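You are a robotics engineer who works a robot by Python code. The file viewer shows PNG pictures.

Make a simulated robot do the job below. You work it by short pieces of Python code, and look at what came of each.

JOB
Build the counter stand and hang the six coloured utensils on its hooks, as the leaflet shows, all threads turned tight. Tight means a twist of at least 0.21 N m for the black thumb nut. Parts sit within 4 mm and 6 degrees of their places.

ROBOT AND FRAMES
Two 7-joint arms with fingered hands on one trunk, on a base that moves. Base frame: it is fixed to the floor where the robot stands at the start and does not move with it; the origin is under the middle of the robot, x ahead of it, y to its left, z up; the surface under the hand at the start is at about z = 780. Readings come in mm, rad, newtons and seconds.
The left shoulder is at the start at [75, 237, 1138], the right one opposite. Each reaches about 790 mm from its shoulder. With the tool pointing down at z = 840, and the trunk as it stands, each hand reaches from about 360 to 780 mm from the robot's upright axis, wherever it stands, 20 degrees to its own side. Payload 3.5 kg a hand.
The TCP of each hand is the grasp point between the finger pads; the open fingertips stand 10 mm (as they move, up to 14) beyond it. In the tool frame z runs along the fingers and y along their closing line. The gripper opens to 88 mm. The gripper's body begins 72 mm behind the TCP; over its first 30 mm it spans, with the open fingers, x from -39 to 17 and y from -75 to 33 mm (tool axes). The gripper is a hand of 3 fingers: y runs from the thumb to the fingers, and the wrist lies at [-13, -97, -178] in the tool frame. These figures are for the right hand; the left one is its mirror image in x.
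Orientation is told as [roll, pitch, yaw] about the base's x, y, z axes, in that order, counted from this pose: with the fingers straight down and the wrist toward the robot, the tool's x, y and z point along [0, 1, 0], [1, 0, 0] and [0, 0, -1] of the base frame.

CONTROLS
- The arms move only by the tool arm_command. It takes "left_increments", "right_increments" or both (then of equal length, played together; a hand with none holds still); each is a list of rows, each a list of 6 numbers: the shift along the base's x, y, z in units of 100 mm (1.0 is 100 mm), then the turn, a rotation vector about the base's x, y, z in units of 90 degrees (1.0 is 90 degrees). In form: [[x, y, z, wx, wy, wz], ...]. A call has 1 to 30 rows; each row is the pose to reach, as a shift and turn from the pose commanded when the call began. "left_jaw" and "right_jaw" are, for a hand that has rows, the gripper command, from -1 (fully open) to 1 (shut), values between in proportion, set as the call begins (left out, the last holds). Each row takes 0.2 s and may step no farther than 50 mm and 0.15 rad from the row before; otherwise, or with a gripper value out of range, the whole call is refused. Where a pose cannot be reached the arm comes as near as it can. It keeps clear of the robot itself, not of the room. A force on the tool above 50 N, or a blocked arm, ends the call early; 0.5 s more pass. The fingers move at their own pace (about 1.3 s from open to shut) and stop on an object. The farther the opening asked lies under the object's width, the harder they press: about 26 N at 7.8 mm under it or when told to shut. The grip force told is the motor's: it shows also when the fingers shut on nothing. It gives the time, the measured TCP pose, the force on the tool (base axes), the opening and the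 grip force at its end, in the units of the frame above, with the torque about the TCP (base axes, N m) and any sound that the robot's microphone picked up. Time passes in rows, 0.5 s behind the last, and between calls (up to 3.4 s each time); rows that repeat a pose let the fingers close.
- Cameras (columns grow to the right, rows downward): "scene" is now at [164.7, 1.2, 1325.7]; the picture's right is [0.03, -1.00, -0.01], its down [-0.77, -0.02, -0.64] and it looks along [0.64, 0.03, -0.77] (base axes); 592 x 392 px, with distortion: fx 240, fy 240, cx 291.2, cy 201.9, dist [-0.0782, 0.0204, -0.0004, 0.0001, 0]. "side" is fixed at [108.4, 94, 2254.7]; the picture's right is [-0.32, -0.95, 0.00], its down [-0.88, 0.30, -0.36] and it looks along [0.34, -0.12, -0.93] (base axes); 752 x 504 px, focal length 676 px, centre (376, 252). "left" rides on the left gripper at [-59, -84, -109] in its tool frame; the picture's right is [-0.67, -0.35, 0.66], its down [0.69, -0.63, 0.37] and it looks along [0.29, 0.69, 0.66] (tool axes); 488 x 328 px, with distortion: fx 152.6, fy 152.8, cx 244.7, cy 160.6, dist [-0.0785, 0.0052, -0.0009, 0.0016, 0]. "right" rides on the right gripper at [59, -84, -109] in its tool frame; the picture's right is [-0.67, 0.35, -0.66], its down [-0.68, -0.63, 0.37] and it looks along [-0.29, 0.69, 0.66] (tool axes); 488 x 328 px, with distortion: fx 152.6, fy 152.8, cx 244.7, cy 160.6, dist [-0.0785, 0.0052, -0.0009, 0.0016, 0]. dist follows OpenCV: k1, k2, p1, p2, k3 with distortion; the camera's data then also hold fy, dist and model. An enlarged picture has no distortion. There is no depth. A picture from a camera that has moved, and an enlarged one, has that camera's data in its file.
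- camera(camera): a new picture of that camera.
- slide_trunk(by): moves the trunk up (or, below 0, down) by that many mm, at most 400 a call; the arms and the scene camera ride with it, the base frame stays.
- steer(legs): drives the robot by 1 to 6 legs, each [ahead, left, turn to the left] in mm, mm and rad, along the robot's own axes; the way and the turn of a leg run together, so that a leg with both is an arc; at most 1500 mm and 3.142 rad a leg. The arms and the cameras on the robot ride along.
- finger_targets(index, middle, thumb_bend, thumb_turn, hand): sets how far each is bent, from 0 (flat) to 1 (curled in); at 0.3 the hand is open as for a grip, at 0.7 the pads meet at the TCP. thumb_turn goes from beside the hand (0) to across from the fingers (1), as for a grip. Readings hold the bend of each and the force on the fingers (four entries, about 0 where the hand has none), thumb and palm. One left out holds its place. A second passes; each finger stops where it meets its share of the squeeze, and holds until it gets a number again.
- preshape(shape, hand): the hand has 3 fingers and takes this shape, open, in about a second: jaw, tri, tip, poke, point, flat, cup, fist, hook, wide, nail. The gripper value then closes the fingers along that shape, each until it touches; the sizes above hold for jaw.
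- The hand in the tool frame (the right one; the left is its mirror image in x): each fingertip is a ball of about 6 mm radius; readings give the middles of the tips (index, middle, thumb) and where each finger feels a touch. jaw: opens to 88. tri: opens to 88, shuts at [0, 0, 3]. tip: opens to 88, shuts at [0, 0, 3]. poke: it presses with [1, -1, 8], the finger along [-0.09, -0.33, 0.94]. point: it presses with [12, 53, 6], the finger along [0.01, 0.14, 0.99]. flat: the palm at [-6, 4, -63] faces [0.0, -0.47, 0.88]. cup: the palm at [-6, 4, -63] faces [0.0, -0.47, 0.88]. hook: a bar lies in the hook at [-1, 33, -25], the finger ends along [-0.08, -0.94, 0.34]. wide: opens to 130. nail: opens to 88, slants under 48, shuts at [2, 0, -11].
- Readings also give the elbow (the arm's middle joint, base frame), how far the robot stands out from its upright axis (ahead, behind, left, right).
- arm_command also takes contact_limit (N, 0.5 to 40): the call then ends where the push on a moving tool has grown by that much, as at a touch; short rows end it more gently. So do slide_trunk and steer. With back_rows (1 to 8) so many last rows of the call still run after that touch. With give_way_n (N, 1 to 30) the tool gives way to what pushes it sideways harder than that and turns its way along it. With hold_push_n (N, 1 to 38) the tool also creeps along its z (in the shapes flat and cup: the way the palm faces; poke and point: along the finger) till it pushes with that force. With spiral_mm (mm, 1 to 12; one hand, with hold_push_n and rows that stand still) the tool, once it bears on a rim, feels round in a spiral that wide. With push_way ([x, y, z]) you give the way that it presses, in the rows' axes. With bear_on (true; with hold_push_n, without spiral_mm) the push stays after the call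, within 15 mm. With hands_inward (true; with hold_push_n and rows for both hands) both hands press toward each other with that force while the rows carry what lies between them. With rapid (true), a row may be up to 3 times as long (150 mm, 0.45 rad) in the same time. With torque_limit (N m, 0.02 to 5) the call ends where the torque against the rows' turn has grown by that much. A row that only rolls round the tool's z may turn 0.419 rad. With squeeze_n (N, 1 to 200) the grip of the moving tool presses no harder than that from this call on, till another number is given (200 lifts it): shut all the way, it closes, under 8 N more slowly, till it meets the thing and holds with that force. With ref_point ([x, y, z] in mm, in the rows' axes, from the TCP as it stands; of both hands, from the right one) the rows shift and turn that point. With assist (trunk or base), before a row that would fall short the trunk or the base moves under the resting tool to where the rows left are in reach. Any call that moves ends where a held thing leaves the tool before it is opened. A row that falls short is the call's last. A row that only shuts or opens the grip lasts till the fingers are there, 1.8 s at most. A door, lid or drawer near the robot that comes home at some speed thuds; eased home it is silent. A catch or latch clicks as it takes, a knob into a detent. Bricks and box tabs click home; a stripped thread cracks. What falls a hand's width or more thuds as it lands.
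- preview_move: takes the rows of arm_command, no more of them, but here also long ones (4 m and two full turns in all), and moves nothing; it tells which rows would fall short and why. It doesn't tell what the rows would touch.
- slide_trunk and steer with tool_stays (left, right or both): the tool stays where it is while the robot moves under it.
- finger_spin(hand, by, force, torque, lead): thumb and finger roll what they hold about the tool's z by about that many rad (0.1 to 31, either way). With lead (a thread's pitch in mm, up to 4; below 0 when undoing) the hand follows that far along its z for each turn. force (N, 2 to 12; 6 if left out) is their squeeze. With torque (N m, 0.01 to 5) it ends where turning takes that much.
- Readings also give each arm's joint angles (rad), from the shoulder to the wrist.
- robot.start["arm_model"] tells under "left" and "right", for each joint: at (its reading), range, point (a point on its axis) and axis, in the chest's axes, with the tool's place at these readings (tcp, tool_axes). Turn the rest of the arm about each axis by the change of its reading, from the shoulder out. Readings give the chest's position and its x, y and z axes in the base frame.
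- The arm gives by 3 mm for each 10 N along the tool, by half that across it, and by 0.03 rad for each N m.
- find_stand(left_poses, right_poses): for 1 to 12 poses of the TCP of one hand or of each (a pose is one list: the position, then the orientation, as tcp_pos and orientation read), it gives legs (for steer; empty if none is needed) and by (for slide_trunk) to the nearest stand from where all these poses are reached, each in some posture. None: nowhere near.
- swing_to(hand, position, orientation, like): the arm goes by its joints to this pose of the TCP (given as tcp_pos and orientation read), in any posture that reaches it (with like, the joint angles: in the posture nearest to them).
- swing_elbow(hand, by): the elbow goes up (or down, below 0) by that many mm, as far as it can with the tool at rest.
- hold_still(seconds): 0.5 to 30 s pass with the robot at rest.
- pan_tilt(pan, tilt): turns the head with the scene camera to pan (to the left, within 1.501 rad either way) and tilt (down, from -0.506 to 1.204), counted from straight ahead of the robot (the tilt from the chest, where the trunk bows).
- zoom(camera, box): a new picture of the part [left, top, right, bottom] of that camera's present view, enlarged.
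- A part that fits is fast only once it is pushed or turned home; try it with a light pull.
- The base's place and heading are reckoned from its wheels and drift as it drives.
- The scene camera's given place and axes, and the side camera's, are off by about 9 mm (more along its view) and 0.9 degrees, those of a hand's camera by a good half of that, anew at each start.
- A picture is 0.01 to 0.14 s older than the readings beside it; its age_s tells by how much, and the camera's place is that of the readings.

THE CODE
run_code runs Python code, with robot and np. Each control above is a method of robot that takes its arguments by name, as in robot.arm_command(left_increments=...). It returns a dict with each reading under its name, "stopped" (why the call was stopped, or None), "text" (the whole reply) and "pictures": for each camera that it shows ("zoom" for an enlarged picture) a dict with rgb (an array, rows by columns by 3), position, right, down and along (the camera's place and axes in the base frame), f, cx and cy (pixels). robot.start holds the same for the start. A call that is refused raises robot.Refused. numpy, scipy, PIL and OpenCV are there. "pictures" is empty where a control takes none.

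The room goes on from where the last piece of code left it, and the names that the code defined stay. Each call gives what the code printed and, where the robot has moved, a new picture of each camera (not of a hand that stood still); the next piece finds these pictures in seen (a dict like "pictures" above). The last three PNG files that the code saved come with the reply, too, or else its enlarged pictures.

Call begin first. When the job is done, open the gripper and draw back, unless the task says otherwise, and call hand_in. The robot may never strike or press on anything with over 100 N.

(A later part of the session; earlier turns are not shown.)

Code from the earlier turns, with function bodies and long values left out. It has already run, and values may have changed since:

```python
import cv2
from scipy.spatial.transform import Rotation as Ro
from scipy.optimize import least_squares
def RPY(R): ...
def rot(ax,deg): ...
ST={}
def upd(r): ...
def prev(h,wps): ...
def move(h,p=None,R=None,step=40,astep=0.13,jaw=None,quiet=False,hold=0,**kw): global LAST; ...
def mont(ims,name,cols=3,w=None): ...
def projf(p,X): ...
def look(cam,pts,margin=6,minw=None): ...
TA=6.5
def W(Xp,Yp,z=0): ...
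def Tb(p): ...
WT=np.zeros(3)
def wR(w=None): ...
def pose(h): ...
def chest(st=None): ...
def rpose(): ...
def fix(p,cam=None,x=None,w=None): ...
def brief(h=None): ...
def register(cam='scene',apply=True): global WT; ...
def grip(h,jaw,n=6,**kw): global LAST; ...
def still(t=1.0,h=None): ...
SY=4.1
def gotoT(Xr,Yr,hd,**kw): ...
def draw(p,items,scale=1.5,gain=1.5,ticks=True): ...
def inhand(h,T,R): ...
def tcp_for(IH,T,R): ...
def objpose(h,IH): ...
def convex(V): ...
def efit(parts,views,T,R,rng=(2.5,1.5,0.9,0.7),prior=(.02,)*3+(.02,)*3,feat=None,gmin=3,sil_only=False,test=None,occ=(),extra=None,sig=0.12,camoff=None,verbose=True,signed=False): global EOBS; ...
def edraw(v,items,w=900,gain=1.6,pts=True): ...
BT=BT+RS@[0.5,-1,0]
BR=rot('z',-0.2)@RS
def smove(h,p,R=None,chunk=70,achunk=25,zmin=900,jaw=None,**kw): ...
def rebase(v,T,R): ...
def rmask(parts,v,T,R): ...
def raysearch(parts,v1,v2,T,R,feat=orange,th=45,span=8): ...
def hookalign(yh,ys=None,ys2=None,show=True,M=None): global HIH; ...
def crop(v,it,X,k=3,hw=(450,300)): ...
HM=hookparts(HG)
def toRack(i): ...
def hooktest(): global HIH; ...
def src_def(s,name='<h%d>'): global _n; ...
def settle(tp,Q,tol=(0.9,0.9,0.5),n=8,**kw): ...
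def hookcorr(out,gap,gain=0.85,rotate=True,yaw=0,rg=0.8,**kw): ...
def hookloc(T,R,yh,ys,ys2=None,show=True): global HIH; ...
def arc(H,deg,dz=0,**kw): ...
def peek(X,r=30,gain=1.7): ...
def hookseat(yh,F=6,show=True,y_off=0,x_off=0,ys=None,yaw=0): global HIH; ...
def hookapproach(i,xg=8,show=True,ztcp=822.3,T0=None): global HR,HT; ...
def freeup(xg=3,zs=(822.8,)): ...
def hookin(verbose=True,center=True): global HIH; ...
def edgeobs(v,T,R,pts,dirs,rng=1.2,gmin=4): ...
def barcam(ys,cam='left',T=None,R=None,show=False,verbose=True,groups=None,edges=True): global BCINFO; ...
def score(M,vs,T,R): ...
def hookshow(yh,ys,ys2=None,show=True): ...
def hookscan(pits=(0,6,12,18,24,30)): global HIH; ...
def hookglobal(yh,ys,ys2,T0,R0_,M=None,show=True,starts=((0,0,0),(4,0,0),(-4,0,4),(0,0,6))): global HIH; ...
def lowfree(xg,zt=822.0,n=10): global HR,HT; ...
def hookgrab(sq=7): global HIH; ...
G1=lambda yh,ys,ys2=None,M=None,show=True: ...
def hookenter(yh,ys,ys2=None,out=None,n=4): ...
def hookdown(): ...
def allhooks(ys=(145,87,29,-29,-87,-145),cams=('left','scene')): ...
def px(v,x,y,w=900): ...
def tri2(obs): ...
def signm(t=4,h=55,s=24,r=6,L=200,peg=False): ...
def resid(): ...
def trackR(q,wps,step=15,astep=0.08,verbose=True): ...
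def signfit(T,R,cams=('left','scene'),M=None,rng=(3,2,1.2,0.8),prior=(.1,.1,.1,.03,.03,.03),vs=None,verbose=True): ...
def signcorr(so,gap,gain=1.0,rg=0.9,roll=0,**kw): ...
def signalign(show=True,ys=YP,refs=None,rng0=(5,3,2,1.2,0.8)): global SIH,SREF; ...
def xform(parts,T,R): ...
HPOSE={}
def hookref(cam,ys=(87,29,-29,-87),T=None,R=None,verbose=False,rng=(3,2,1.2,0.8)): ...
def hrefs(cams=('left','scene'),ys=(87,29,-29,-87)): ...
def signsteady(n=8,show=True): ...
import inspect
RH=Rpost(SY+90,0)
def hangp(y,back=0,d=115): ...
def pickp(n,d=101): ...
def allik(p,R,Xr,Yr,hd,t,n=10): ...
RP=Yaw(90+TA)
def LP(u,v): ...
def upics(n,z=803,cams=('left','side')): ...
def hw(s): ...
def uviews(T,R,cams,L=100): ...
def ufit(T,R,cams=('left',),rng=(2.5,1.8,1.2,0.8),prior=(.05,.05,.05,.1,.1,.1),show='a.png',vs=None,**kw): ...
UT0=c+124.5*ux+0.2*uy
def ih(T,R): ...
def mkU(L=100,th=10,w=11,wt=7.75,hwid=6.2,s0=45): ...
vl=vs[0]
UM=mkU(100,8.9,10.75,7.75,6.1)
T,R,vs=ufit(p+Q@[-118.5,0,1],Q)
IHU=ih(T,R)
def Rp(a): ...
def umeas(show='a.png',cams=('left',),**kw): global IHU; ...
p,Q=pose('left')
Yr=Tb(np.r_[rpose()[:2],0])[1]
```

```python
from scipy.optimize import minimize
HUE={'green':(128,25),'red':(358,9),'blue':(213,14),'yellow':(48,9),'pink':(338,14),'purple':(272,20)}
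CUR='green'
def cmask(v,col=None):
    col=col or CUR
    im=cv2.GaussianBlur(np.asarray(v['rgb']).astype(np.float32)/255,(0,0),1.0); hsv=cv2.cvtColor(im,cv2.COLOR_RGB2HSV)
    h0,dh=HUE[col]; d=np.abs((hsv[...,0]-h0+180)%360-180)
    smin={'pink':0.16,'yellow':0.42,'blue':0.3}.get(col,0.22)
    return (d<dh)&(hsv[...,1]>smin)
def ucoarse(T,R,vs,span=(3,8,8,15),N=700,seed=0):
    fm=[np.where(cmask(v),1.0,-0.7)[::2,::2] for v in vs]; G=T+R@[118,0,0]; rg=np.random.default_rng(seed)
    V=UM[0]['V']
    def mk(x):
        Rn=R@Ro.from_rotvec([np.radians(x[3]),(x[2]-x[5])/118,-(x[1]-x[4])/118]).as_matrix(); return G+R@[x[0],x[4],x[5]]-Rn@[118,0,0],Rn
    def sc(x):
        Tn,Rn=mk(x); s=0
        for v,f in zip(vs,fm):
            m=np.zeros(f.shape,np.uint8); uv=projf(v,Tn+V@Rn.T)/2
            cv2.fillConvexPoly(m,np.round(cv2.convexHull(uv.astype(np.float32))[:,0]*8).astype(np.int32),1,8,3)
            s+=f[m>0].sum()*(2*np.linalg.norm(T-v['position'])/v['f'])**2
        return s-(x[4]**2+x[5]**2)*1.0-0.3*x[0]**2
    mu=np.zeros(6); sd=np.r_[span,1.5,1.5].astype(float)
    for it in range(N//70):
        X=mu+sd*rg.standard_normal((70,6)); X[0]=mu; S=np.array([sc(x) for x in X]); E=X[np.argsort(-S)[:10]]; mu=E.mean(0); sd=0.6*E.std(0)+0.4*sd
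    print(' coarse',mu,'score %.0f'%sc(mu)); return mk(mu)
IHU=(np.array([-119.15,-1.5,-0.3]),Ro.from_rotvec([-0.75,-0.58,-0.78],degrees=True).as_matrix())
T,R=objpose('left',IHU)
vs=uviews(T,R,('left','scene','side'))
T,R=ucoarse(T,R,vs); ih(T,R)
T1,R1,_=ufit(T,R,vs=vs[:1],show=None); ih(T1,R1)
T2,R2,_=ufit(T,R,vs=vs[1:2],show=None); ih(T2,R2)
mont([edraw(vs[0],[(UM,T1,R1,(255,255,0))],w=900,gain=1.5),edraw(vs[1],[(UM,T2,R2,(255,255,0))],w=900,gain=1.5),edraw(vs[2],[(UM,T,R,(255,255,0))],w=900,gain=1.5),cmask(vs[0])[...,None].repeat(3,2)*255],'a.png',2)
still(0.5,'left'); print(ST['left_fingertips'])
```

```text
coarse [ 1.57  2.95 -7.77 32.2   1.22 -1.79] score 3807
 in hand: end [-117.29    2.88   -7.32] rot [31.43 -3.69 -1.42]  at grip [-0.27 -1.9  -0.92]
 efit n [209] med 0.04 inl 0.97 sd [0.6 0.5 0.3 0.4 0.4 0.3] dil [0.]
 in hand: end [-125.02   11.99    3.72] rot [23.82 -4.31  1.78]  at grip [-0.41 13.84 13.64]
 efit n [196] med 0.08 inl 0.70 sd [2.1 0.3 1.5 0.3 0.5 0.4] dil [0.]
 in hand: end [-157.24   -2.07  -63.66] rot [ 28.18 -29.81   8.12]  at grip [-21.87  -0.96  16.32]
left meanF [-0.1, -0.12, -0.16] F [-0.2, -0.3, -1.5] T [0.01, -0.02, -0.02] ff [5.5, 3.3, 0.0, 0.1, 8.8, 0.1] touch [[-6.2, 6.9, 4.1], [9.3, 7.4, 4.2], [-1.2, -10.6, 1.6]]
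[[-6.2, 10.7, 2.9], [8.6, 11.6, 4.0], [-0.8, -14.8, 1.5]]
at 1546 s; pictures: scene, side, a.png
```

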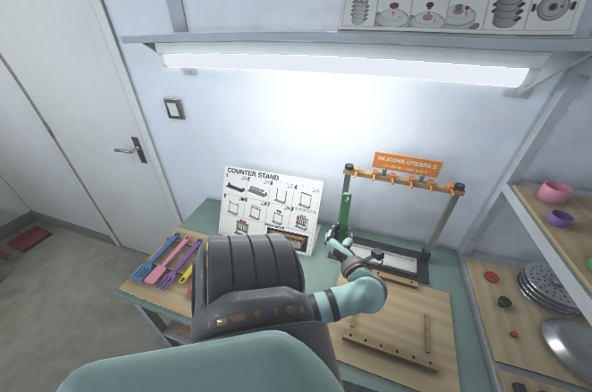

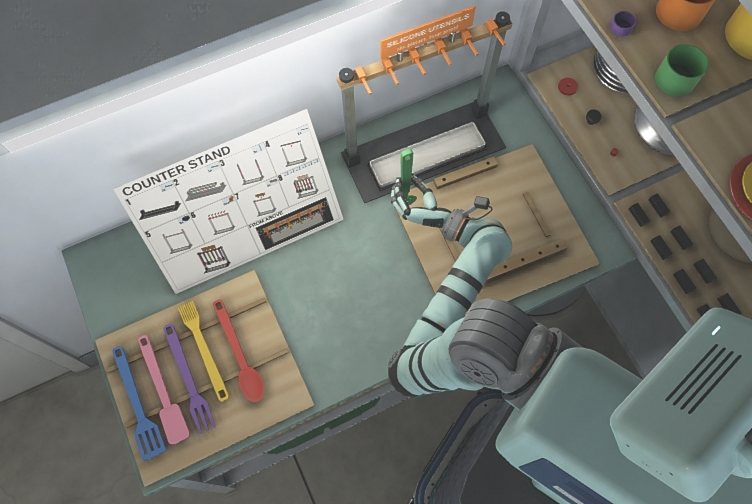

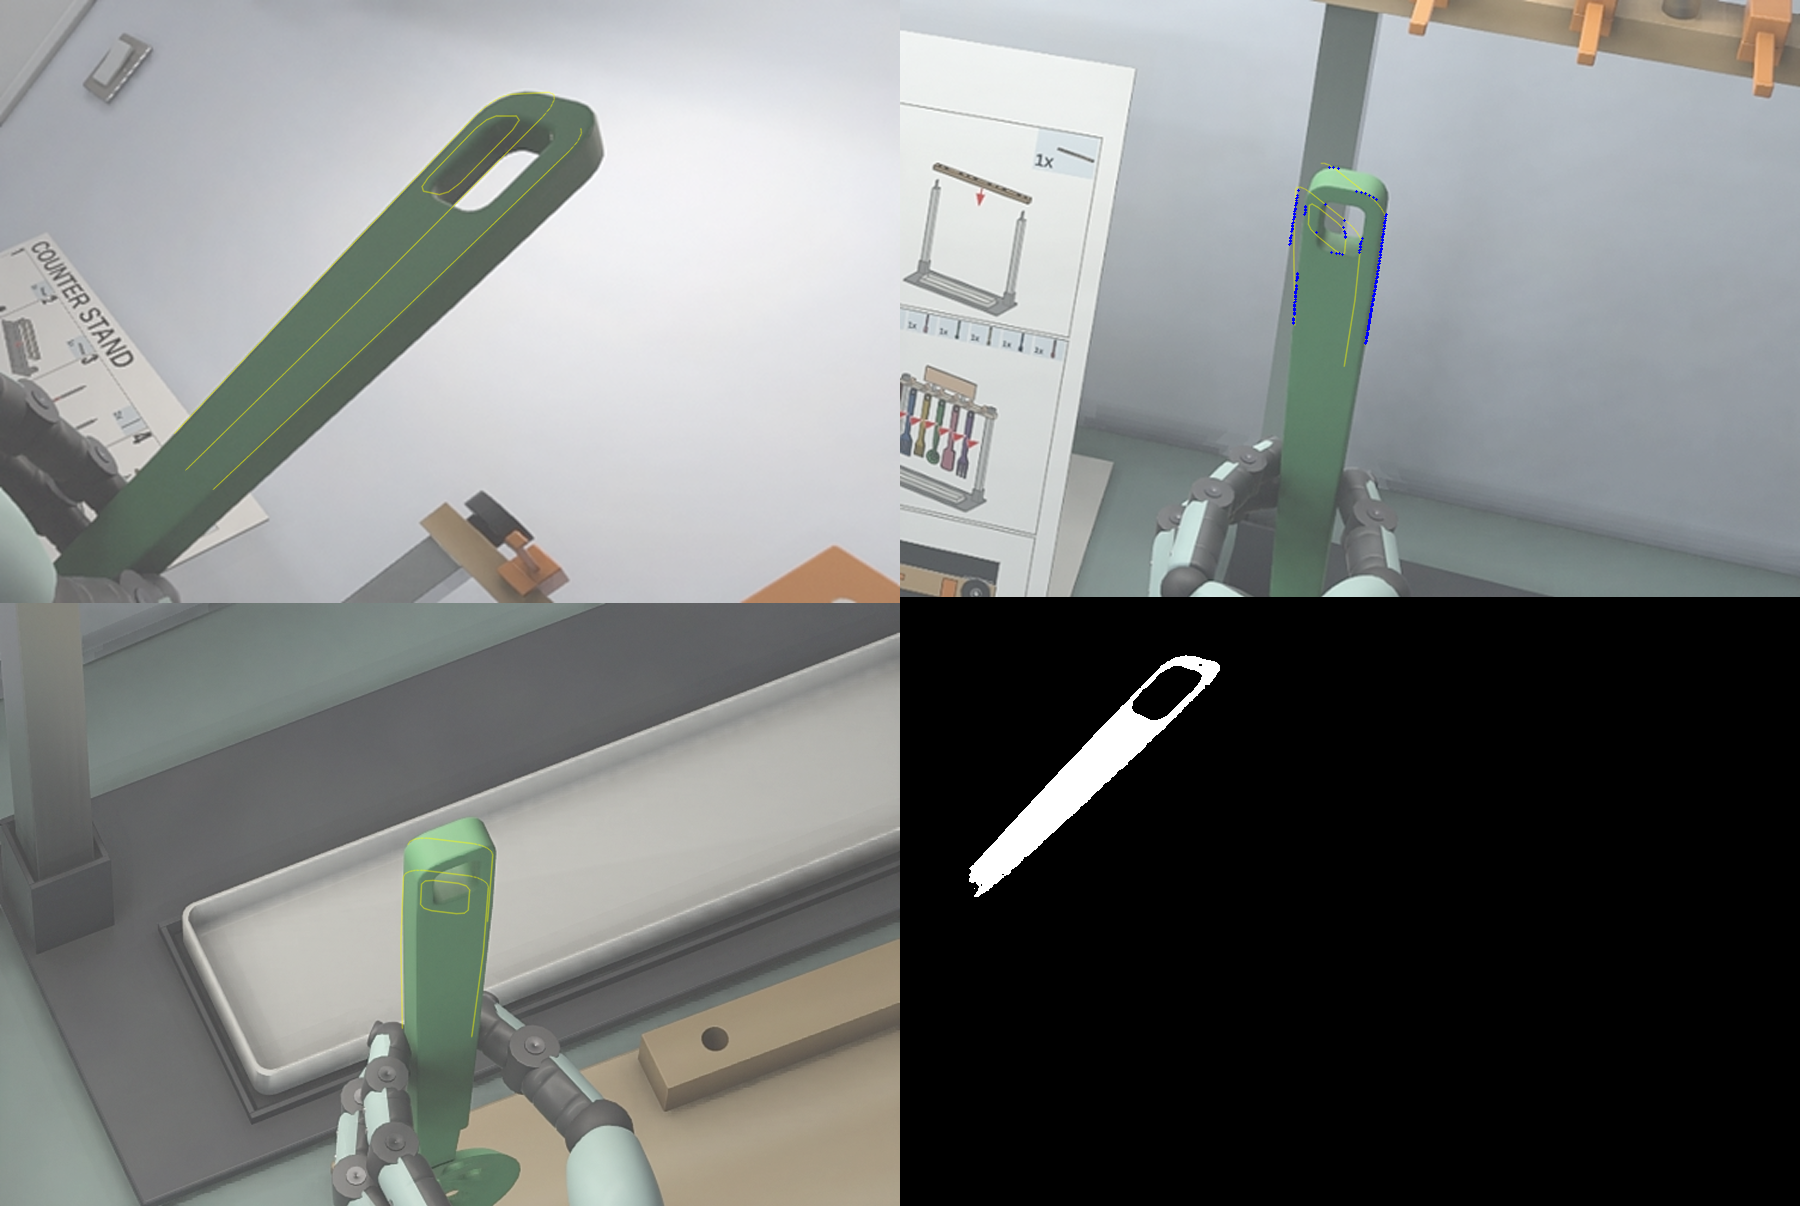

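```python
from scipy.ndimage import map_coordinates
def vis_pts(parts,v,T,R,occ=(),step=1.0,sil=False):
    C=R.T@(v['position']-T); X=[];D=[]
    for pt in parts:
        fr=pt['eq'][:,:3]@C+pt['eq'][:,3]>0
        for a,b,f0,f1 in pt['E']:
            if not(fr[f0] or fr[f1]) or (sil and fr[f0] and fr[f1]): continue
            L=np.linalg.norm(b-a); k=max(1,int(L/step))
            for t in (np.arange(k)+.5)/k: X.append(a+(b-a)*t); D.append((b-a)/L)
    X=np.array(X);D=np.array(D); Xw=T+X@R.T; ok=np.ones(len(X),bool)
    for pa,To,Ro_,grow in [(parts,T,R,-0.03)]+list(occ):
        Xo=(Xw-To)@Ro_; Co=Ro_.T@(v['position']-To); d=Co-Xo
        for pt in pa:
            e=pt['eq']; a=Xo@e[:,:3].T+e[:,3]-grow; b=d@e[:,:3].T
            with np.errstate(divide='ignore',invalid='ignore'): t=-a/b
            lo=np.where(b<0,t,-np.inf).max(1); hi=np.where(b>0,t,np.inf).min(1)
            ok&=~((np.maximum(lo,1e-4)<np.minimum(hi,1)))
    return X[ok],D[ok]
def gimg(v):
    if 'gx' not in v:
        im=cv2.GaussianBlur(np.sqrt(np.asarray(v['rgb']).astype(np.float32)*255),(0,0),1.1)
        v['gx']=cv2.Sobel(im,cv2.CV_32F,1,0,ksize=3)/8; v['gy']=cv2.Sobel(im,cv2.CV_32F,0,1,ksize=3)/8
    return v['gx'],v['gy']
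def gat(v,U,N):
    gx,gy=gimg(v); u=U[...,0].astype(np.float32); w=U[...,1].astype(np.float32)
    a=cv2.remap(gx,u,w,cv2.INTER_LINEAR); b=cv2.remap(gy,u,w,cv2.INTER_LINEAR)
    return np.linalg.norm(a*N[...,:1]+b*N[...,1:],axis=-1)
def un(v,T,R,X,D):
    Xw=T+X@R.T; u=projf(v,Xw); t=projf(v,Xw+0.3*D@R.T)-u; t/=np.linalg.norm(t,axis=1)[:,None]+1e-9
    return u,np.c_[-t[:,1],t[:,0]],v['f']/((Xw-v['position'])@v['along'])
def shift2(v,parts,T,R,span=8,occ=(),sel=None,sil=False):
    X,D=vis_pts(parts,v,T,R,occ,0.7,sil)
    if sel is not None: k=sel(X); X=X[k];D=D[k]
    u,n_,sc=un(v,T,R,X,D); s=sc.mean(); bst=np.zeros(2)
    for sp,st in ((span,0.3),(0.4,0.05)):
        g=np.arange(-sp,sp+.001,st); S=np.stack(np.meshgrid(g,g),-1).reshape(-1,2)+bst
        sco=np.sqrt(gat(v,u[None]+S[:,None]*s,n_[None])).mean(1); bst=S[np.argmax(sco)]
    return bst[0]*v['right']+bst[1]*v['down'],sco.max()
def mfit(parts,vs,T,R,occ=(),rngs=(1.5,1.0,0.6),piv=(14,0,0),w=(.03,.03,.03,.03,.03,.03),extra=None,free2=False,verbose=True,sil=False):
    piv=np.array(piv,float); P0=T+R@piv; nv=len(vs); x=np.zeros(6+(2*nv if free2 else 0))
    def mk(x):
        Rn=R@Ro.from_rotvec(np.radians(x[3:6])).as_matrix(); return P0+x[:3]-Rn@piv,Rn
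    def off(x,i): return x[6+2*i]*vs[i]['right']+x[7+2*i]*vs[i]['down'] if free2 else 0
    for rg in rngs:
        Tn,Rn=mk(x); obs=[]
        for i,v in enumerate(vs):
            X,D=vis_pts(parts,v,Tn,Rn,occ,1.0,sil); u,n_,sc=un(v,Tn+off(x,i),Rn,X,D); s=np.linspace(-rg,rg,25)
            g=gat(v,u[:,None]+(s[None]*sc[:,None])[...,None]*n_[:,None],n_[:,None]); j=np.argmax(g*np.exp(-0.5*(s/rg)**2),1); ar=np.arange(len(X))
            for _ in range(4):
                j=np.clip(j,1,23); j=j+(g[ar,j+1]>g[ar,j]).astype(int)-(g[ar,j-1]>g[ar,j]).astype(int)
            ok=(j>0)&(j<24); j=np.clip(j,1,23); ok&=g[ar,j]>1.3
            a,b,c_=g[ar,j-1],g[ar,j],g[ar,j+1]; ds=np.clip(0.5*(a-c_)/(a-2*b+c_-1e-9),-1,1)
            obs.append((X[ok],(u+((s[j]+ds*(s[1]-s[0]))*sc)[:,None]*n_)[ok],n_[ok],sc[ok],len(X)))
        def f(x):
            Tn,Rn=mk(x); r=[((projf(v,Tn+off(x,i)+o[0]@Rn.T)-o[1])*o[2]).sum(1)/o[3]/0.2 for i,(v,o) in enumerate(zip(vs,obs))]
            return np.concatenate(r)
        def F(x):
            r=f(x); r=np.sign(r)*np.sqrt(np.log1p(r*r))*0.5
            return np.concatenate([r,x[:6]*w,x[6:]*0.7]+([extra(*mk(x))] if extra else []))
        x=least_squares(F,x).x
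    r=np.abs(f(x))*0.2; k=0; info=[]
    for v,o in zip(vs,obs): info.append('%d/%d %.2f'%((r[k:k+len(o[0])]<0.3).sum(),o[4],np.median(r[k:k+len(o[0])]) if len(o[0]) else 9)); k+=len(o[0]); v['obs']=o[1]
    if verbose: print(' mfit',info,('shifts',x[6:]) if free2 else '')
    Tn,Rn=mk(x)
    for i,v in enumerate(vs): v['off']=off(x,i)
    return Tn,Rn
def mdraw(v,objs,w=800,gain=1.4):
    sc=w/v['rgb'].shape[1]; im=draw(v,[],scale=sc,gain=gain)
    for pa,T,R,col in objs:
        X,D=vis_pts(pa,v,T,R,[(o[0],o[1],o[2],0) for o in objs if o[0] is not pa],0.6)
        for u in projf(v,T+X@R.T): cv2.circle(im,tuple(np.round(((u+.5)*sc-.5)*4).astype(int).tolist()),3,col,-1,cv2.LINE_AA,2)
    return im
def aim(T,R,vs,span=8,occ=()):
    # move the hole end to where the views see it, about the grip point
    A=[];b=[]
    for v in vs:
        d,s=shift2(v,UM,T,R,span,occ,sel=lambda X:X[:,0]<40); A+=[v['right'],v['down']]; b+=[d@v['right'],d@v['down']]
    A+=list(np.diag([0.3,0.15,0.05])@R.T); b+=[0,0,0]
    d=R.T@np.linalg.lstsq(np.array(A),np.array(b),rcond=None)[0]; G=T+R@[118,0,0]
    Rn=R@Ro.from_rotvec([0,d[2]/104,-d[1]/104]).as_matrix(); print(' aim',d); return G+R@[d[0],0,0]-Rn@[118,0,0],Rn
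def gripprior(T,R):
    p,Q=pose('left'); t=np.array(ST['left_fingertips']); m=(t[:2].mean(0)+t[2])/2
    g=R.T@(p+Q@m-T); return np.array([g[1]/0.6,(g[2]-1.0)/1.2])
T,R=objpose('left',IHU)
T,R=aim(T,R,vs); ih(T,R)
T,R=mfit(UM,vs,T,R,free2=True,extra=gripprior); ih(T,R)
mont([mdraw(v,[(UM,T+v['off'],R,(255,255,0))]) for v in vs],'a.png',2)
```

```text
aim [ 0.88  2.28 -3.42]
 in hand: end [-118.1     1.02   -4.2 ] rot [-0.76 -2.47 -2.02]  at grip [-0.18 -3.11  0.92]
 mfit ['227/360 0.14', '254/380 0.15', '339/378 0.12'] ('shifts', array([ 1.27, -2.89,  0.54, -0.04,  1.66,  1.41]))
 in hand: end [-116.52    1.87   -1.26] rot [ 1.43 -1.38 -1.7 ]  at grip [-0.09 -1.63  1.5 ]
at 1546 s; pictures: a.png
```

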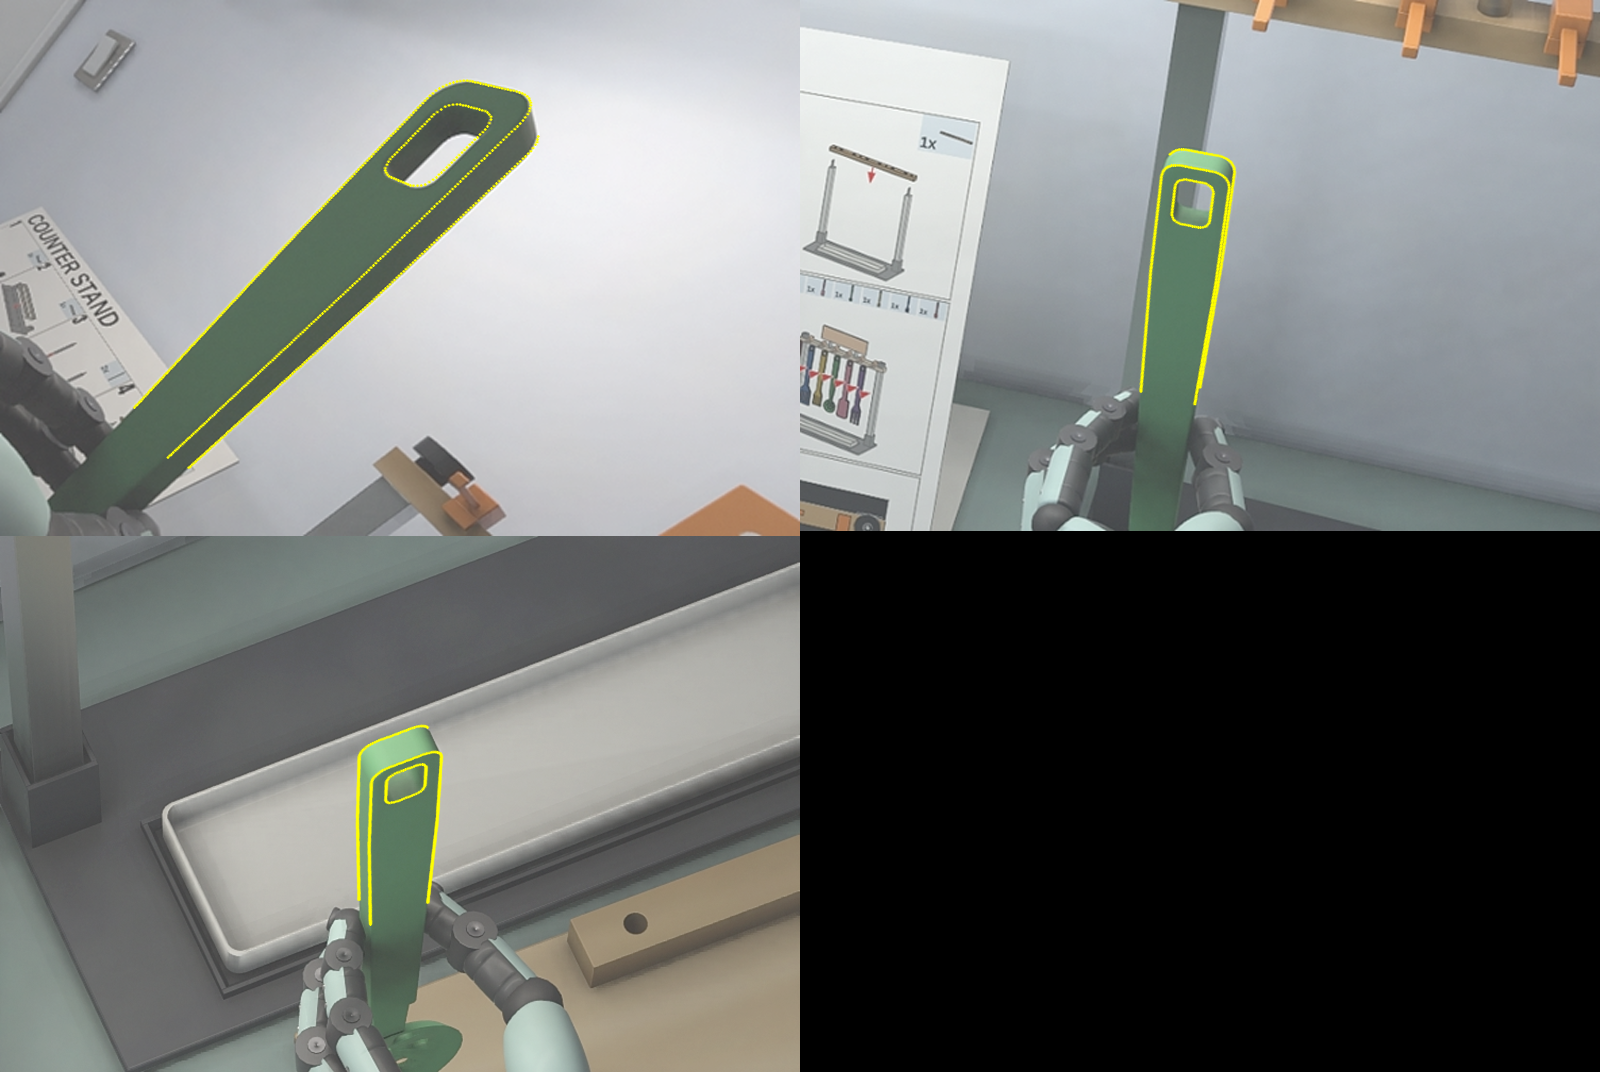

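```python
IHU=inhand('left',T,R)
gotoT(85,-315,-60)
upd(robot.slide_trunk(by=-55.)); print(chest()[0]); brief('left')
register()
HPOSE.setdefault(145,(np.array([-12.7,145.,0.5]),np.eye(3)))
HY={'red':145,'blue':87,'yellow':29,'green':-29,'pink':-87,'purple':-145}
def hookpose(y): t,r=HPOSE[y]; return BT+BR@t,BR@r
RU=BR@np.array([[0,0,1],[0,1,0],[-1,0,0.]])   # utensil axes: x down, y left, z to the wall
XM=-23.2   # mid-arm in the hook frame
def utarget(y,x=XM,up=0):
    Th,Rh=hookpose(y); return Th+Rh@[x,0,5.6+5+up],RU
Tt,Rt=utarget(-29,-42.35-45,5.5)
tp,tQ=tcp_for(IHU,Tt,Rt); print(tp,np.degrees(RPY(tQ))); print(prev('left',[(tp,tQ)]))
```

```text
robot [ 119.25 -305.62  -52.96] None [319.0, 255.0, 567.0, 465.0]
 table frame [  83.89 -317.15] -59.45512942812707
[ 106.77 -289.9  1261.9 ]
left: p=[ 718.29 -190.66 1005.3 ] rpy=[-90.13   0.06  94.93] F=[ 0.6  0.3 -0.5] T=[0.03, -0.03, -0.02] gap=12.4 grip=9.9 el=[ 319. -133.  964.] q=[-0.17, 0.04, 0.28, 1.97, 1.22, 1.64, -0.7]
register n 76 WT [ 4.61 -5.27 -1.18] nuis [ 0.    0.04  0.2  -0.76 -0.58  0.93] res 0.03
[ 803.25 -321.57 1021.51] [-88.64  -1.72  95.31]
every row is in reach
left fingertips at the last pose, as now bent (base frame): [[800.0, -303.0, 1027.0], [801.0, -303.0, 1012.0], [802.0, -329.0, 1021.0]]
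at 1549 s; pictures: scene, right, left, side, 4163_zoom.png
```

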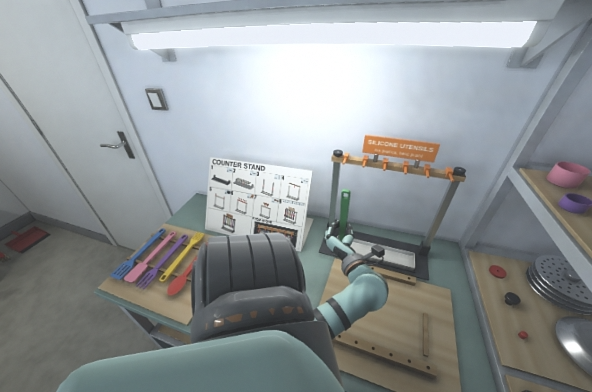

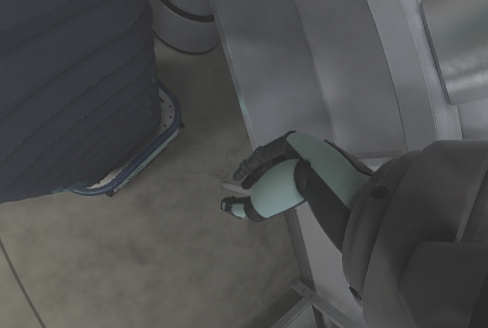

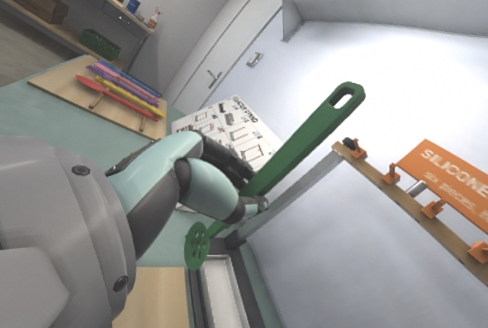

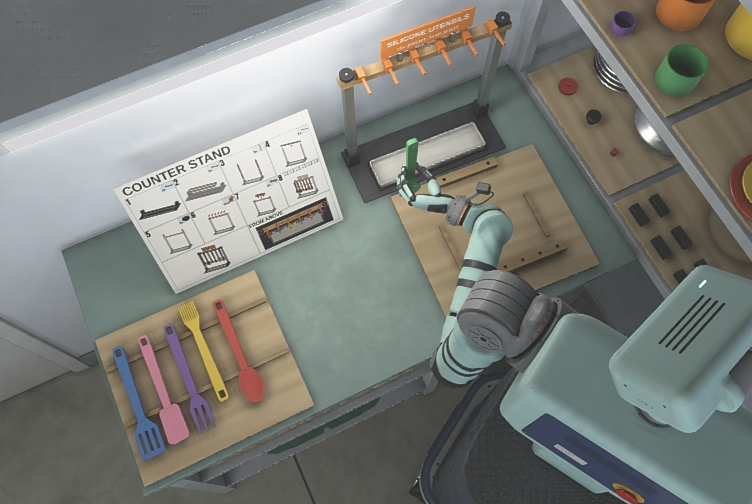

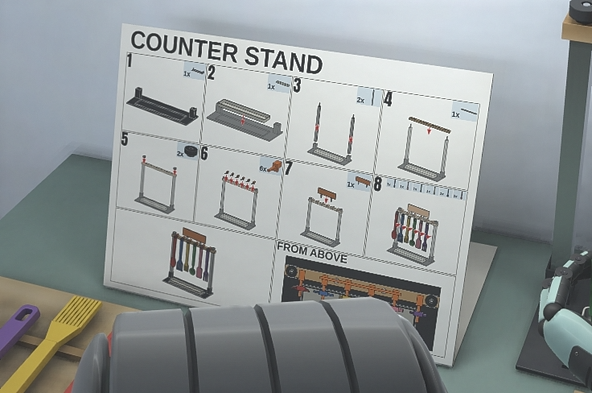

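```python
smove('left',tp,tQ,step=20,astep=0.08)
HUNG={}
def hview(cam,y,T,R):
    Th,Rh=hookpose(y)
    return look(cam,[T+R@[s,a,b] for s in(-8,90) for a in(-16,16) for b in(-8,8)]+[Th+Rh@[x,a,z] for x in(-48,24) for a in(-14,14) for z in(-10,15)],4)
def hbase(v,y,occ,span=5,verbose=True):
    Th,Rh=hookpose(y); M=sum([xform(HM,Rh.T@(hookpose(k)[0]-Th),Rh.T@hookpose(k)[1]) for k in HPOSE if abs(k-y)<60],[]) if v.get('cam')!='left' else HM
    d,s=shift2(v,M,Th,Rh,span,occ)
    Tn,Rn=mfit(HM,[v],Th+d,Rh,occ,rngs=(0.8,0.5),piv=(-20,0,5),w=(.3,.3,.3,3,3,3),verbose=False)
    r=(Th-v['position']); r/=np.linalg.norm(r); d=Tn+Rn@[-20,0,5]-Th-Rh@[-20,0,5]; d-=r*(d@r)
    v['position']=v['position']-d
    if verbose: print(' hook seen at',v.get('cam'),BR.T@d,'score %.2f'%s,'n',len(v['obs']))
    return v
def urel(y,T,R):
    Th,Rh=hookpose(y); t=Rh.T@(T+R@[14,0,0]-Th); a=Ro.from_matrix(RU.T@R).as_rotvec(degrees=True)
    print(' HOLE vs hook: x %.1f (mid-arm %+.1f) y %+.1f  top gap %.1f | twist %+.1f tilt %+.1f lean %+.1f'%(t[0],t[0]-XM,t[1],t[2]+9-5.6,a[0],a[1],a[2])); return t
def measure(y,T=None,R=None,cams=('left','scene','side'),held=True,show='a.png',span=6):
    global IHU
    if T is None: T,R=objpose('left',IHU)
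    vs=[]
    for cam in cams:
        v=hview(cam,y,T,R); v['cam']=cam; vs.append(hbase(v,y,[(UM[:1],T,R,3)]+[(UM[:1],*h,2) for h in HUNG.values() if np.linalg.norm(h[0]-T)>25]))
    Th,Rh=hookpose(y); occ=[(HM,Th,Rh,0.7)]+[(UM[:1],*h,1.5) for h in HUNG.values() if np.linalg.norm(h[0]-T)>25]
    A=[];b=[]
    for v in vs:
        d,s=shift2(v,UM,T,R,span,occ,sel=lambda X:X[:,0]<40); A+=[v['right'],v['down']]; b+=[d@v['right'],d@v['down']]
    d=np.linalg.lstsq(np.array(A+list(0.05*np.eye(3))),np.array(b+[0,0,0]),rcond=None)[0]
    T,R=mfit(UM,vs,T+d,R,occ,rngs=(2.0,1.3,0.8,0.6),free2=True,w=(.03,.03,.03,.1,.1,.1))
    if held: IHU=ih(T,R)
    urel(y,T,R)
    if show: mont([mdraw(v,[(UM,T+v['off'],R,(255,255,0)),(HM,Th,Rh,(0,255,255))]) for v in vs],show,2)
    return T,R,vs
T,R,vs=measure(-29)
```

```text
left: p=[ 800.94 -321.41 1020.3 ] rpy=[-88.12  -1.95  95.39] F=[-0.1 -0.2 -0.8] T=[0.01, -0.02, 0.0] gap=12.4 grip=9.9 el=[ 441. -222.  986.] q=[0.28, 0.23, 0.14, 1.5, 1.14, 1.95, -0.87]
 hook seen at left [ 0.26 -1.39  1.49] score 3.05 n 271
 hook seen at scene [0.61 0.19 1.11] score 3.50 n 317
 hook seen at side [ 0.21  0.41 -0.02] score 3.00 n 314
 mfit ['308/360 0.08', '181/380 0.31', '212/378 0.18'] ('shifts', array([ 0.37, -3.46, -0.1 , -0.81, -0.07,  0.52]))
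 in hand: end [-116.32   -1.51   -1.62] rot [ 5.52 -1.56 -1.34]  at grip [-0.07 -4.38  1.41]
 HOLE vs hook: x -89.0 (mid-arm -65.8) y -3.4  top gap 4.0 | twist +4.0 tilt +0.4 lean +0.5
at 1553 s; pictures: scene, left, side, a.png
```

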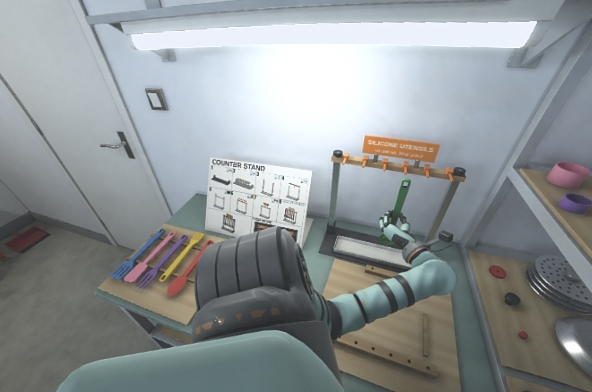

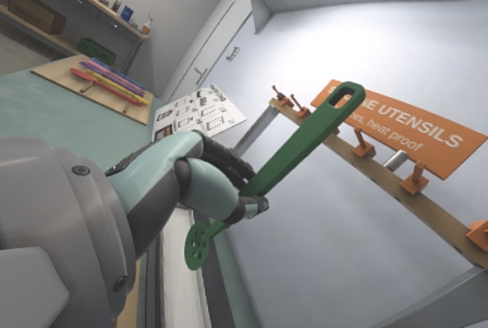

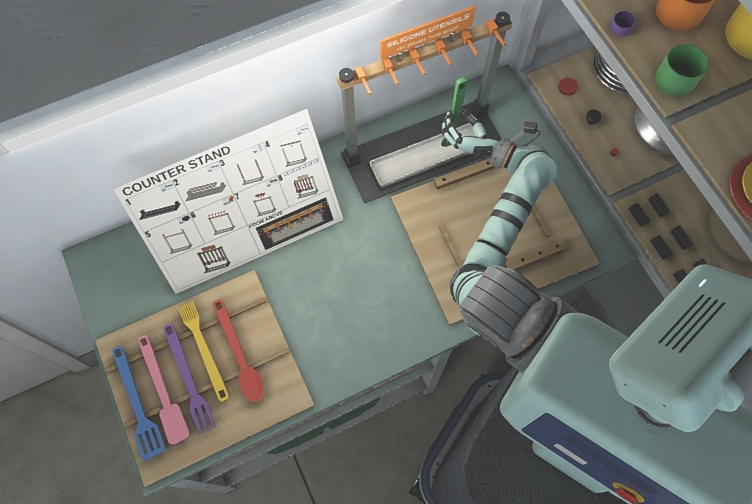

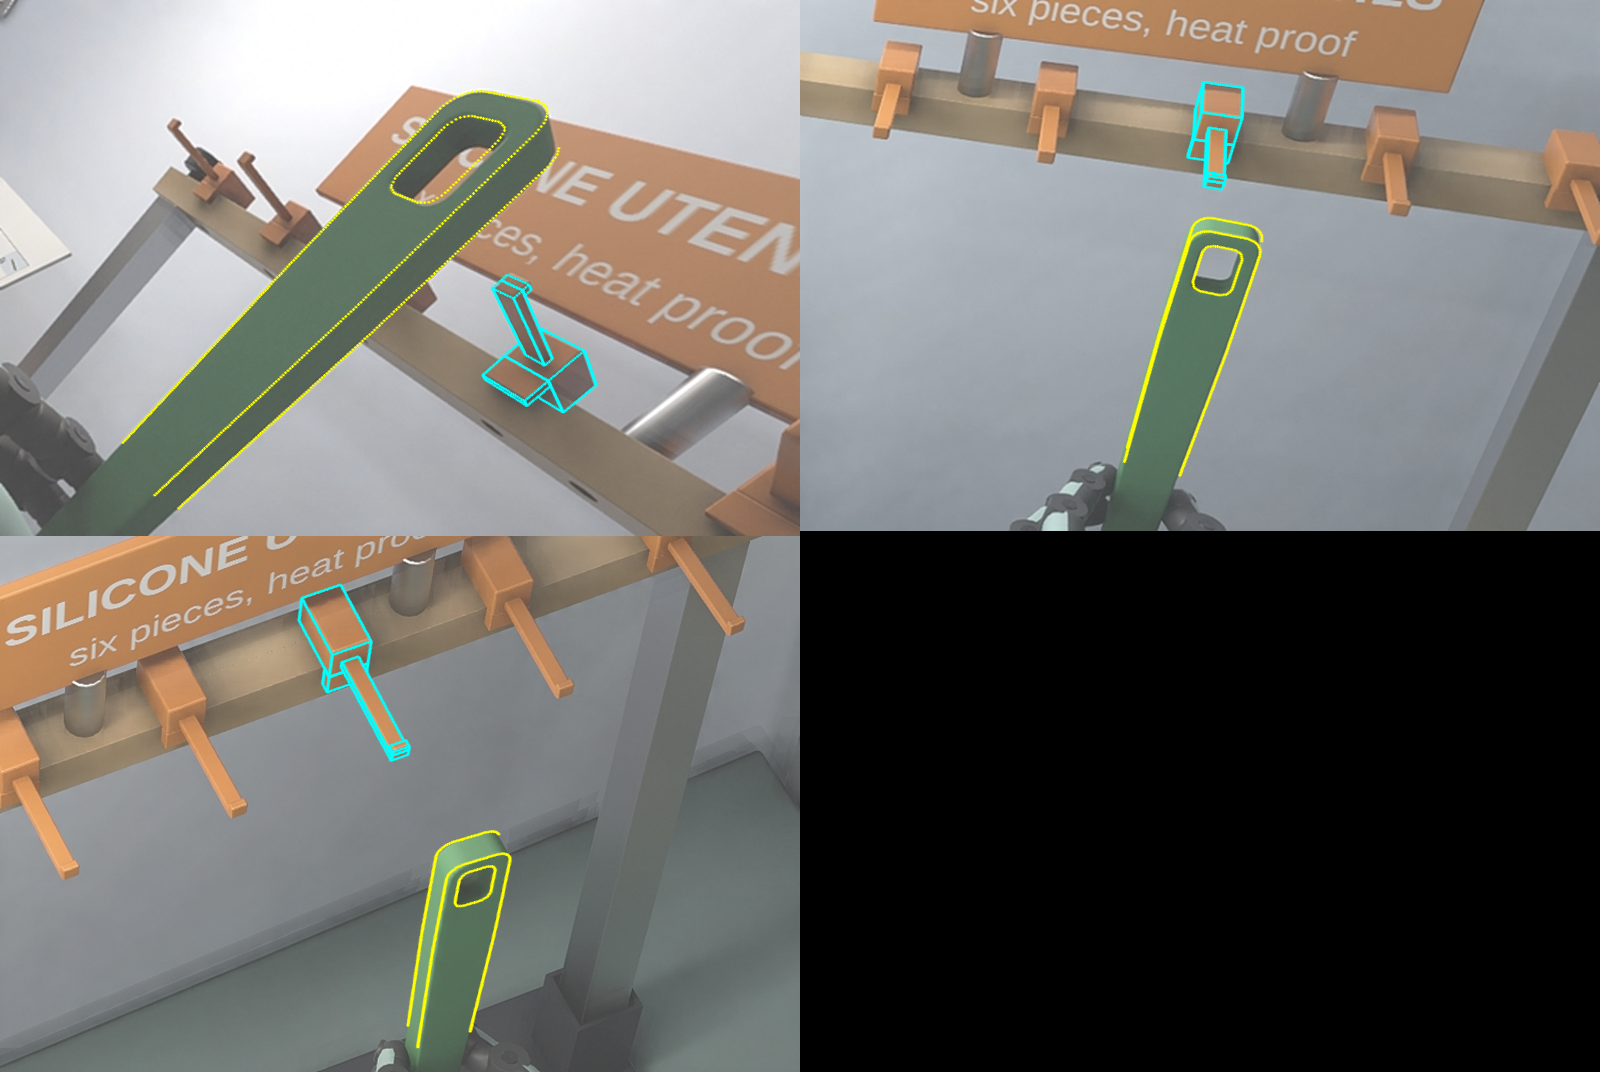

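```python
T0,R0_=T.copy(),R.copy()
Th,Rh=hookpose(-29); occ=[(HM,Th,Rh,0.7)]
for th,w,wt,hwid in [(8.9,10.75,7.75,6.1),(9.3,10.75,7.75,6.1),(8.5,10.75,7.75,6.1),(8.9,10.4,7.4,6.1),(8.5,10.4,7.4,6.1),(8.9,11,8,6.1),(8.9,10.75,7.4,6.1)]:
    M=mkU(100,th,w,wt,hwid); print(th,w,wt,hwid)
    for sub in ([0,1,2],[1,2],[0]):
        T,R=mfit(M,[vs[i] for i in sub],T0,RU,occ,rngs=(3,2.0,1.3,0.8,0.6),free2=False); urel(-29,T,R)
```

```text
8.9 10.75 7.75 6.1
 mfit ['120/360 0.26', '301/378 0.18', '339/378 0.13'] 
 HOLE vs hook: x -90.9 (mid-arm -67.7) y -2.2  top gap 6.1 | twist -1.9 tilt +0.1 lean +0.3
 mfit ['288/378 0.17', '341/378 0.12'] 
 HOLE vs hook: x -90.8 (mid-arm -67.6) y -2.2  top gap 6.1 | twist -2.0 tilt -0.1 lean +0.2
 mfit ['197/359 0.07'] 
 HOLE vs hook: x -90.3 (mid-arm -67.1) y -3.1  top gap 6.5 | twist -26.9 tilt +1.7 lean +0.1
9.3 10.75 7.75 6.1
 mfit ['199/360 0.13', '265/378 0.22', '250/378 0.20'] 
 HOLE vs hook: x -91.2 (mid-arm -68.0) y -2.1  top gap 6.2 | twist +0.1 tilt +0.8 lean +0.5
 mfit ['276/378 0.18', '338/378 0.12'] 
 HOLE vs hook: x -90.8 (mid-arm -67.6) y -2.2  top gap 6.1 | twist -1.9 tilt -0.1 lean +0.2
 mfit ['196/263 0.06'] 
 HOLE vs hook: x -88.8 (mid-arm -65.6) y -0.6  top gap 7.0 | twist -42.5 tilt +2.3 lean +0.2
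8.5 10.75 7.75 6.1
 mfit ['133/360 0.27', '314/378 0.19', '286/378 0.19'] 
 HOLE vs hook: x -91.0 (mid-arm -67.8) y -2.2  top gap 6.1 | twist -1.9 tilt +0.1 lean +0.4
 mfit ['308/378 0.18', '292/378 0.19'] 
 HOLE vs hook: x -91.0 (mid-arm -67.8) y -2.2  top gap 6.1 | twist -2.1 tilt -0.1 lean +0.3
 mfit ['199/359 0.09'] 
 HOLE vs hook: x -92.3 (mid-arm -69.1) y -4.8  top gap 0.6 | twist -22.6 tilt +0.5 lean +0.6
8.9 10.4 7.4 6.1
 mfit ['306/359 0.11', '250/376 0.21', '185/376 0.29'] 
 HOLE vs hook: x -91.0 (mid-arm -67.8) y -2.4  top gap 6.1 | twist +2.2 tilt +0.6 lean +0.5
 mfit ['338/376 0.13', '222/376 0.21'] 
 HOLE vs hook: x -90.5 (mid-arm -67.3) y -2.6  top gap 5.9 | twist +3.2 tilt -0.3 lean +0.3
 mfit ['194/358 0.08'] 
 HOLE vs hook: x -96.1 (mid-arm -72.9) y -8.2  top gap -1.7 | twist -20.8 tilt +0.2 lean +0.8
8.5 10.4 7.4 6.1
 mfit ['273/359 0.18', '303/376 0.17', '159/376 0.27'] 
 HOLE vs hook: x -91.2 (mid-arm -68.0) y -2.5  top gap 6.2 | twist +2.4 tilt +0.6 lean +0.5
 mfit ['331/378 0.13', '190/376 0.20'] 
 HOLE vs hook: x -90.1 (mid-arm -66.9) y -2.9  top gap 5.5 | twist +6.4 tilt -0.2 lean +0.5
 mfit ['194/358 0.08'] 
 HOLE vs hook: x -97.6 (mid-arm -74.4) y -9.5  top gap -2.6 | twist -18.4 tilt +0.1 lean +0.8
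8.9 11 8 6.1
 mfit ['70/361 0.21', '169/380 0.26', '334/380 0.09'] 
 HOLE vs hook: x -91.0 (mid-arm -67.8) y -2.0  top gap 6.5 | twist -3.4 tilt -2.1 lean -1.4
 mfit ['205/380 0.23', '346/380 0.10'] 
 HOLE vs hook: x -90.7 (mid-arm -67.5) y -2.3  top gap 6.1 | twist -3.3 tilt -0.9 lean -0.4
 mfit ['205/361 0.09'] 
 HOLE vs hook: x -97.8 (mid-arm -74.6) y -10.3  top gap -3.0 | twist -10.5 tilt -0.5 lean +1.2
8.9 10.75 7.4 6.1
 mfit ['127/360 0.30', '321/378 0.19', '345/378 0.13'] 
 HOLE vs hook: x -90.9 (mid-arm -67.7) y -2.2  top gap 6.1 | twist -1.6 tilt +0.2 lean +0.4
 mfit ['315/378 0.18', '342/378 0.13'] 
 HOLE vs hook: x -90.8 (mid-arm -67.6) y -2.2  top gap 6.0 | twist -1.8 tilt +0.1 lean +0.4
 mfit ['195/263 0.08'] 
 HOLE vs hook: x -89.0 (mid-arm -65.8) y -0.8  top gap 7.0 | twist -43.2 tilt +3.4 lean -0.2
at 1553 s; pictures: none, as the robot has not moved
```

```python
def mkU(L=100,th=9,w=11,wt=7.75,hwid=6.1,c=0.7,s0=45):
    def out(d): return [(d,w-5),(0.5+d,w-3-d*.3),(1.6+d*.7,w-1.5-d*.7),(3.2+d*.3,w-.4-d),(5.2,w-d),(s0,w-d),(L,np.interp(L,[s0,170],[w,wt])-d)]
    body=convex([[s,k*y,z] for s,y in out(0) for k in(1,-1) for z in(-th/2+c,th/2-c)]+[[s,k*y,z] for s,y in out(c) for k in(1,-1) for z in(-th/2,th/2)])
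    h=[(5,hwid-2.9),(5.9,hwid-.9),(8,hwid),(20,hwid),(22.1,hwid-.9),(23,hwid-2.9)]
    hole=convex([[s,k*y,z] for s,y in h for k in(1,-1) for z in(-th/2-.06,-th/2-.01)])
    body['E']=[e for e in body['E'] if not(abs(e[0][0]-L)<.01 and abs(e[1][0]-L)<.01) and abs(e[0][2]-e[1][2])<.01]
    hole['E']=[e for e in hole['E'] if e[0][2]<-th/2-.03 and e[1][2]<-th/2-.03]
    return [body,hole]
Tg=T0+Rh@[-1.9,1.2,2.1]
for th,w,wt,c_ in [(9,11,7.75,0.5),(9,11,7.75,0.9),(9,10.8,7.6,0.5),(9,10.8,7.6,0.9),(9.5,11,7.75,1.2),(9.5,10.8,7.6,1.2)]:
    M=mkU(100,th,w,wt,6.1,c_); print(th,w,wt,c_)
    for sil in (True,False):
        T,R=mfit(M,vs,Tg,RU,occ,rngs=(2.0,1.3,0.8,0.6),free2=False,sil=sil); urel(-29,T,R)
mont([draw(look(c,[Tg+RU@[s,a,b] for s in(-3,30) for a in(-14,14) for b in(-6,6)],1),[],scale=1.2,gain=1.7) for c in('left','side')],'a.png',2)
```

```text
9 11 7.75 0.5
 mfit ['211/239 0.06', '206/238 0.15', '213/236 0.11'] 
 HOLE vs hook: x -90.8 (mid-arm -67.6) y -2.2  top gap 6.4 | twist +2.7 tilt +0.5 lean +0.5
 mfit ['320/565 0.19', '390/588 0.22', '419/604 0.17'] 
 HOLE vs hook: x -90.9 (mid-arm -67.7) y -2.3  top gap 6.4 | twist +0.8 tilt +0.4 lean +0.5
9 11 7.75 0.9
 mfit ['202/237 0.17', '206/238 0.15', '184/236 0.20'] 
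 HOLE vs hook: x -90.8 (mid-arm -67.6) y -2.2  top gap 6.6 | twist +1.3 tilt +0.5 lean +0.5
 mfit ['416/565 0.13', '292/588 0.27', '342/604 0.20'] 
 HOLE vs hook: x -90.9 (mid-arm -67.7) y -2.2  top gap 6.6 | twist +0.9 tilt +0.5 lean +0.5
9 10.8 7.6 0.5
 mfit ['210/236 0.08', '209/237 0.18', '202/235 0.16'] 
 HOLE vs hook: x -90.8 (mid-arm -67.6) y -2.2  top gap 6.4 | twist +1.3 tilt +0.5 lean +0.5
 mfit ['420/563 0.09', '362/585 0.24', '369/600 0.17'] 
 HOLE vs hook: x -91.0 (mid-arm -67.8) y -2.3  top gap 6.4 | twist +1.2 tilt +0.5 lean +0.5
9 10.8 7.6 0.9
 mfit ['208/235 0.14', '187/237 0.19', '98/236 0.25'] 
 HOLE vs hook: x -90.8 (mid-arm -67.6) y -2.2  top gap 6.6 | twist -1.4 tilt +0.8 lean +0.3
 mfit ['408/563 0.14', '265/585 0.27', '231/601 0.25'] 
 HOLE vs hook: x -91.1 (mid-arm -67.9) y -2.4  top gap 6.6 | twist -1.3 tilt +0.7 lean +0.4
9.5 11 7.75 1.2
 mfit ['192/237 0.20', '208/238 0.16', '172/236 0.23'] 
 HOLE vs hook: x -90.8 (mid-arm -67.6) y -2.2  top gap 6.6 | twist +1.2 tilt +0.5 lean +0.4
 mfit ['411/565 0.09', '250/588 0.28', '188/605 0.31'] 
 HOLE vs hook: x -90.7 (mid-arm -67.5) y -2.1  top gap 6.6 | twist -1.2 tilt +1.1 lean +0.0
9.5 10.8 7.6 1.2
 mfit ['210/237 0.13', '170/237 0.20', '91/236 0.24'] 
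 HOLE vs hook: x -90.7 (mid-arm -67.5) y -2.2  top gap 6.6 | twist -2.0 tilt +0.9 lean +0.2
 mfit ['402/566 0.11', '192/585 0.33', '276/601 0.13'] 
 HOLE vs hook: x -91.3 (mid-arm -68.1) y -2.5  top gap 6.8 | twist -2.5 tilt +0.5 lean +0.5
Traceback (most recent call last):
  File "code302", line 14, in <module>
    mont([draw(look(c,[Tg+RU@[s,a,b] for s in(-3,30) for a in(-14,14) for b in(-6,6)],1),[],scale=1.2,gain=1.7) for c in('left','side')],'a.png',2)
               ~~~~^^^^^^^^^^^^^^^^^^^^^^^^^^^^^^^^^^^^^^^^^^^^^^^^^^^^^^^^^^^^^^^^^^^^^
  File "code19", line 9, in look
    b=fix(snap(cam),cam); return fix(zoom_at(cam,np.atleast_2d(np.array(pts,float)),margin,b,minw))
  File "code30", line 15, in fix
    q=dict(p); q['raw']=raw; q['cam']=cam; q['wt']=np.array(w); q['position']=wR(w)@(raw['position']+Rr@x[:3])+wt(w); q['right'],q['down'],q['along']=Rn.T
                                                                                                               ~~^^^
TypeError: 'float' object is not callable
at 1553 s; pictures: none, as the robot has not moved
```

```python
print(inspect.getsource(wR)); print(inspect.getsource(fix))
import linecache
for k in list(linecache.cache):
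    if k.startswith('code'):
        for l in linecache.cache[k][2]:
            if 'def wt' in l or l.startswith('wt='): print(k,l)
print(WT, wR()@np.array(ST['left_tcp_pos'],float)+[WT[0],WT[1],0])
```

```text
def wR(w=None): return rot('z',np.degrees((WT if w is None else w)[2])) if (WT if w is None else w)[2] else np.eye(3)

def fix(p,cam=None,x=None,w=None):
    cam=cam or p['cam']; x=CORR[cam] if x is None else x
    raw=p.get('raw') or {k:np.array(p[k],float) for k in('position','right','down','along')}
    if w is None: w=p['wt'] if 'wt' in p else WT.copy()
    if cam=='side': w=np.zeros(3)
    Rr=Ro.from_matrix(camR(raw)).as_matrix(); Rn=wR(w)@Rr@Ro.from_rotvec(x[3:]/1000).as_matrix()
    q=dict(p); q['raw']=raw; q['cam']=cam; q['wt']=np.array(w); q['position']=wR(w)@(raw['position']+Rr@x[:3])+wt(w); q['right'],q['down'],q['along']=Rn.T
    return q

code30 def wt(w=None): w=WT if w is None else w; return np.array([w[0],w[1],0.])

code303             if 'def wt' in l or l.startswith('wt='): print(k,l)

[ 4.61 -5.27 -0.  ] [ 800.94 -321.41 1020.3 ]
at 1553 s; pictures: none, as the robot has not moved
```

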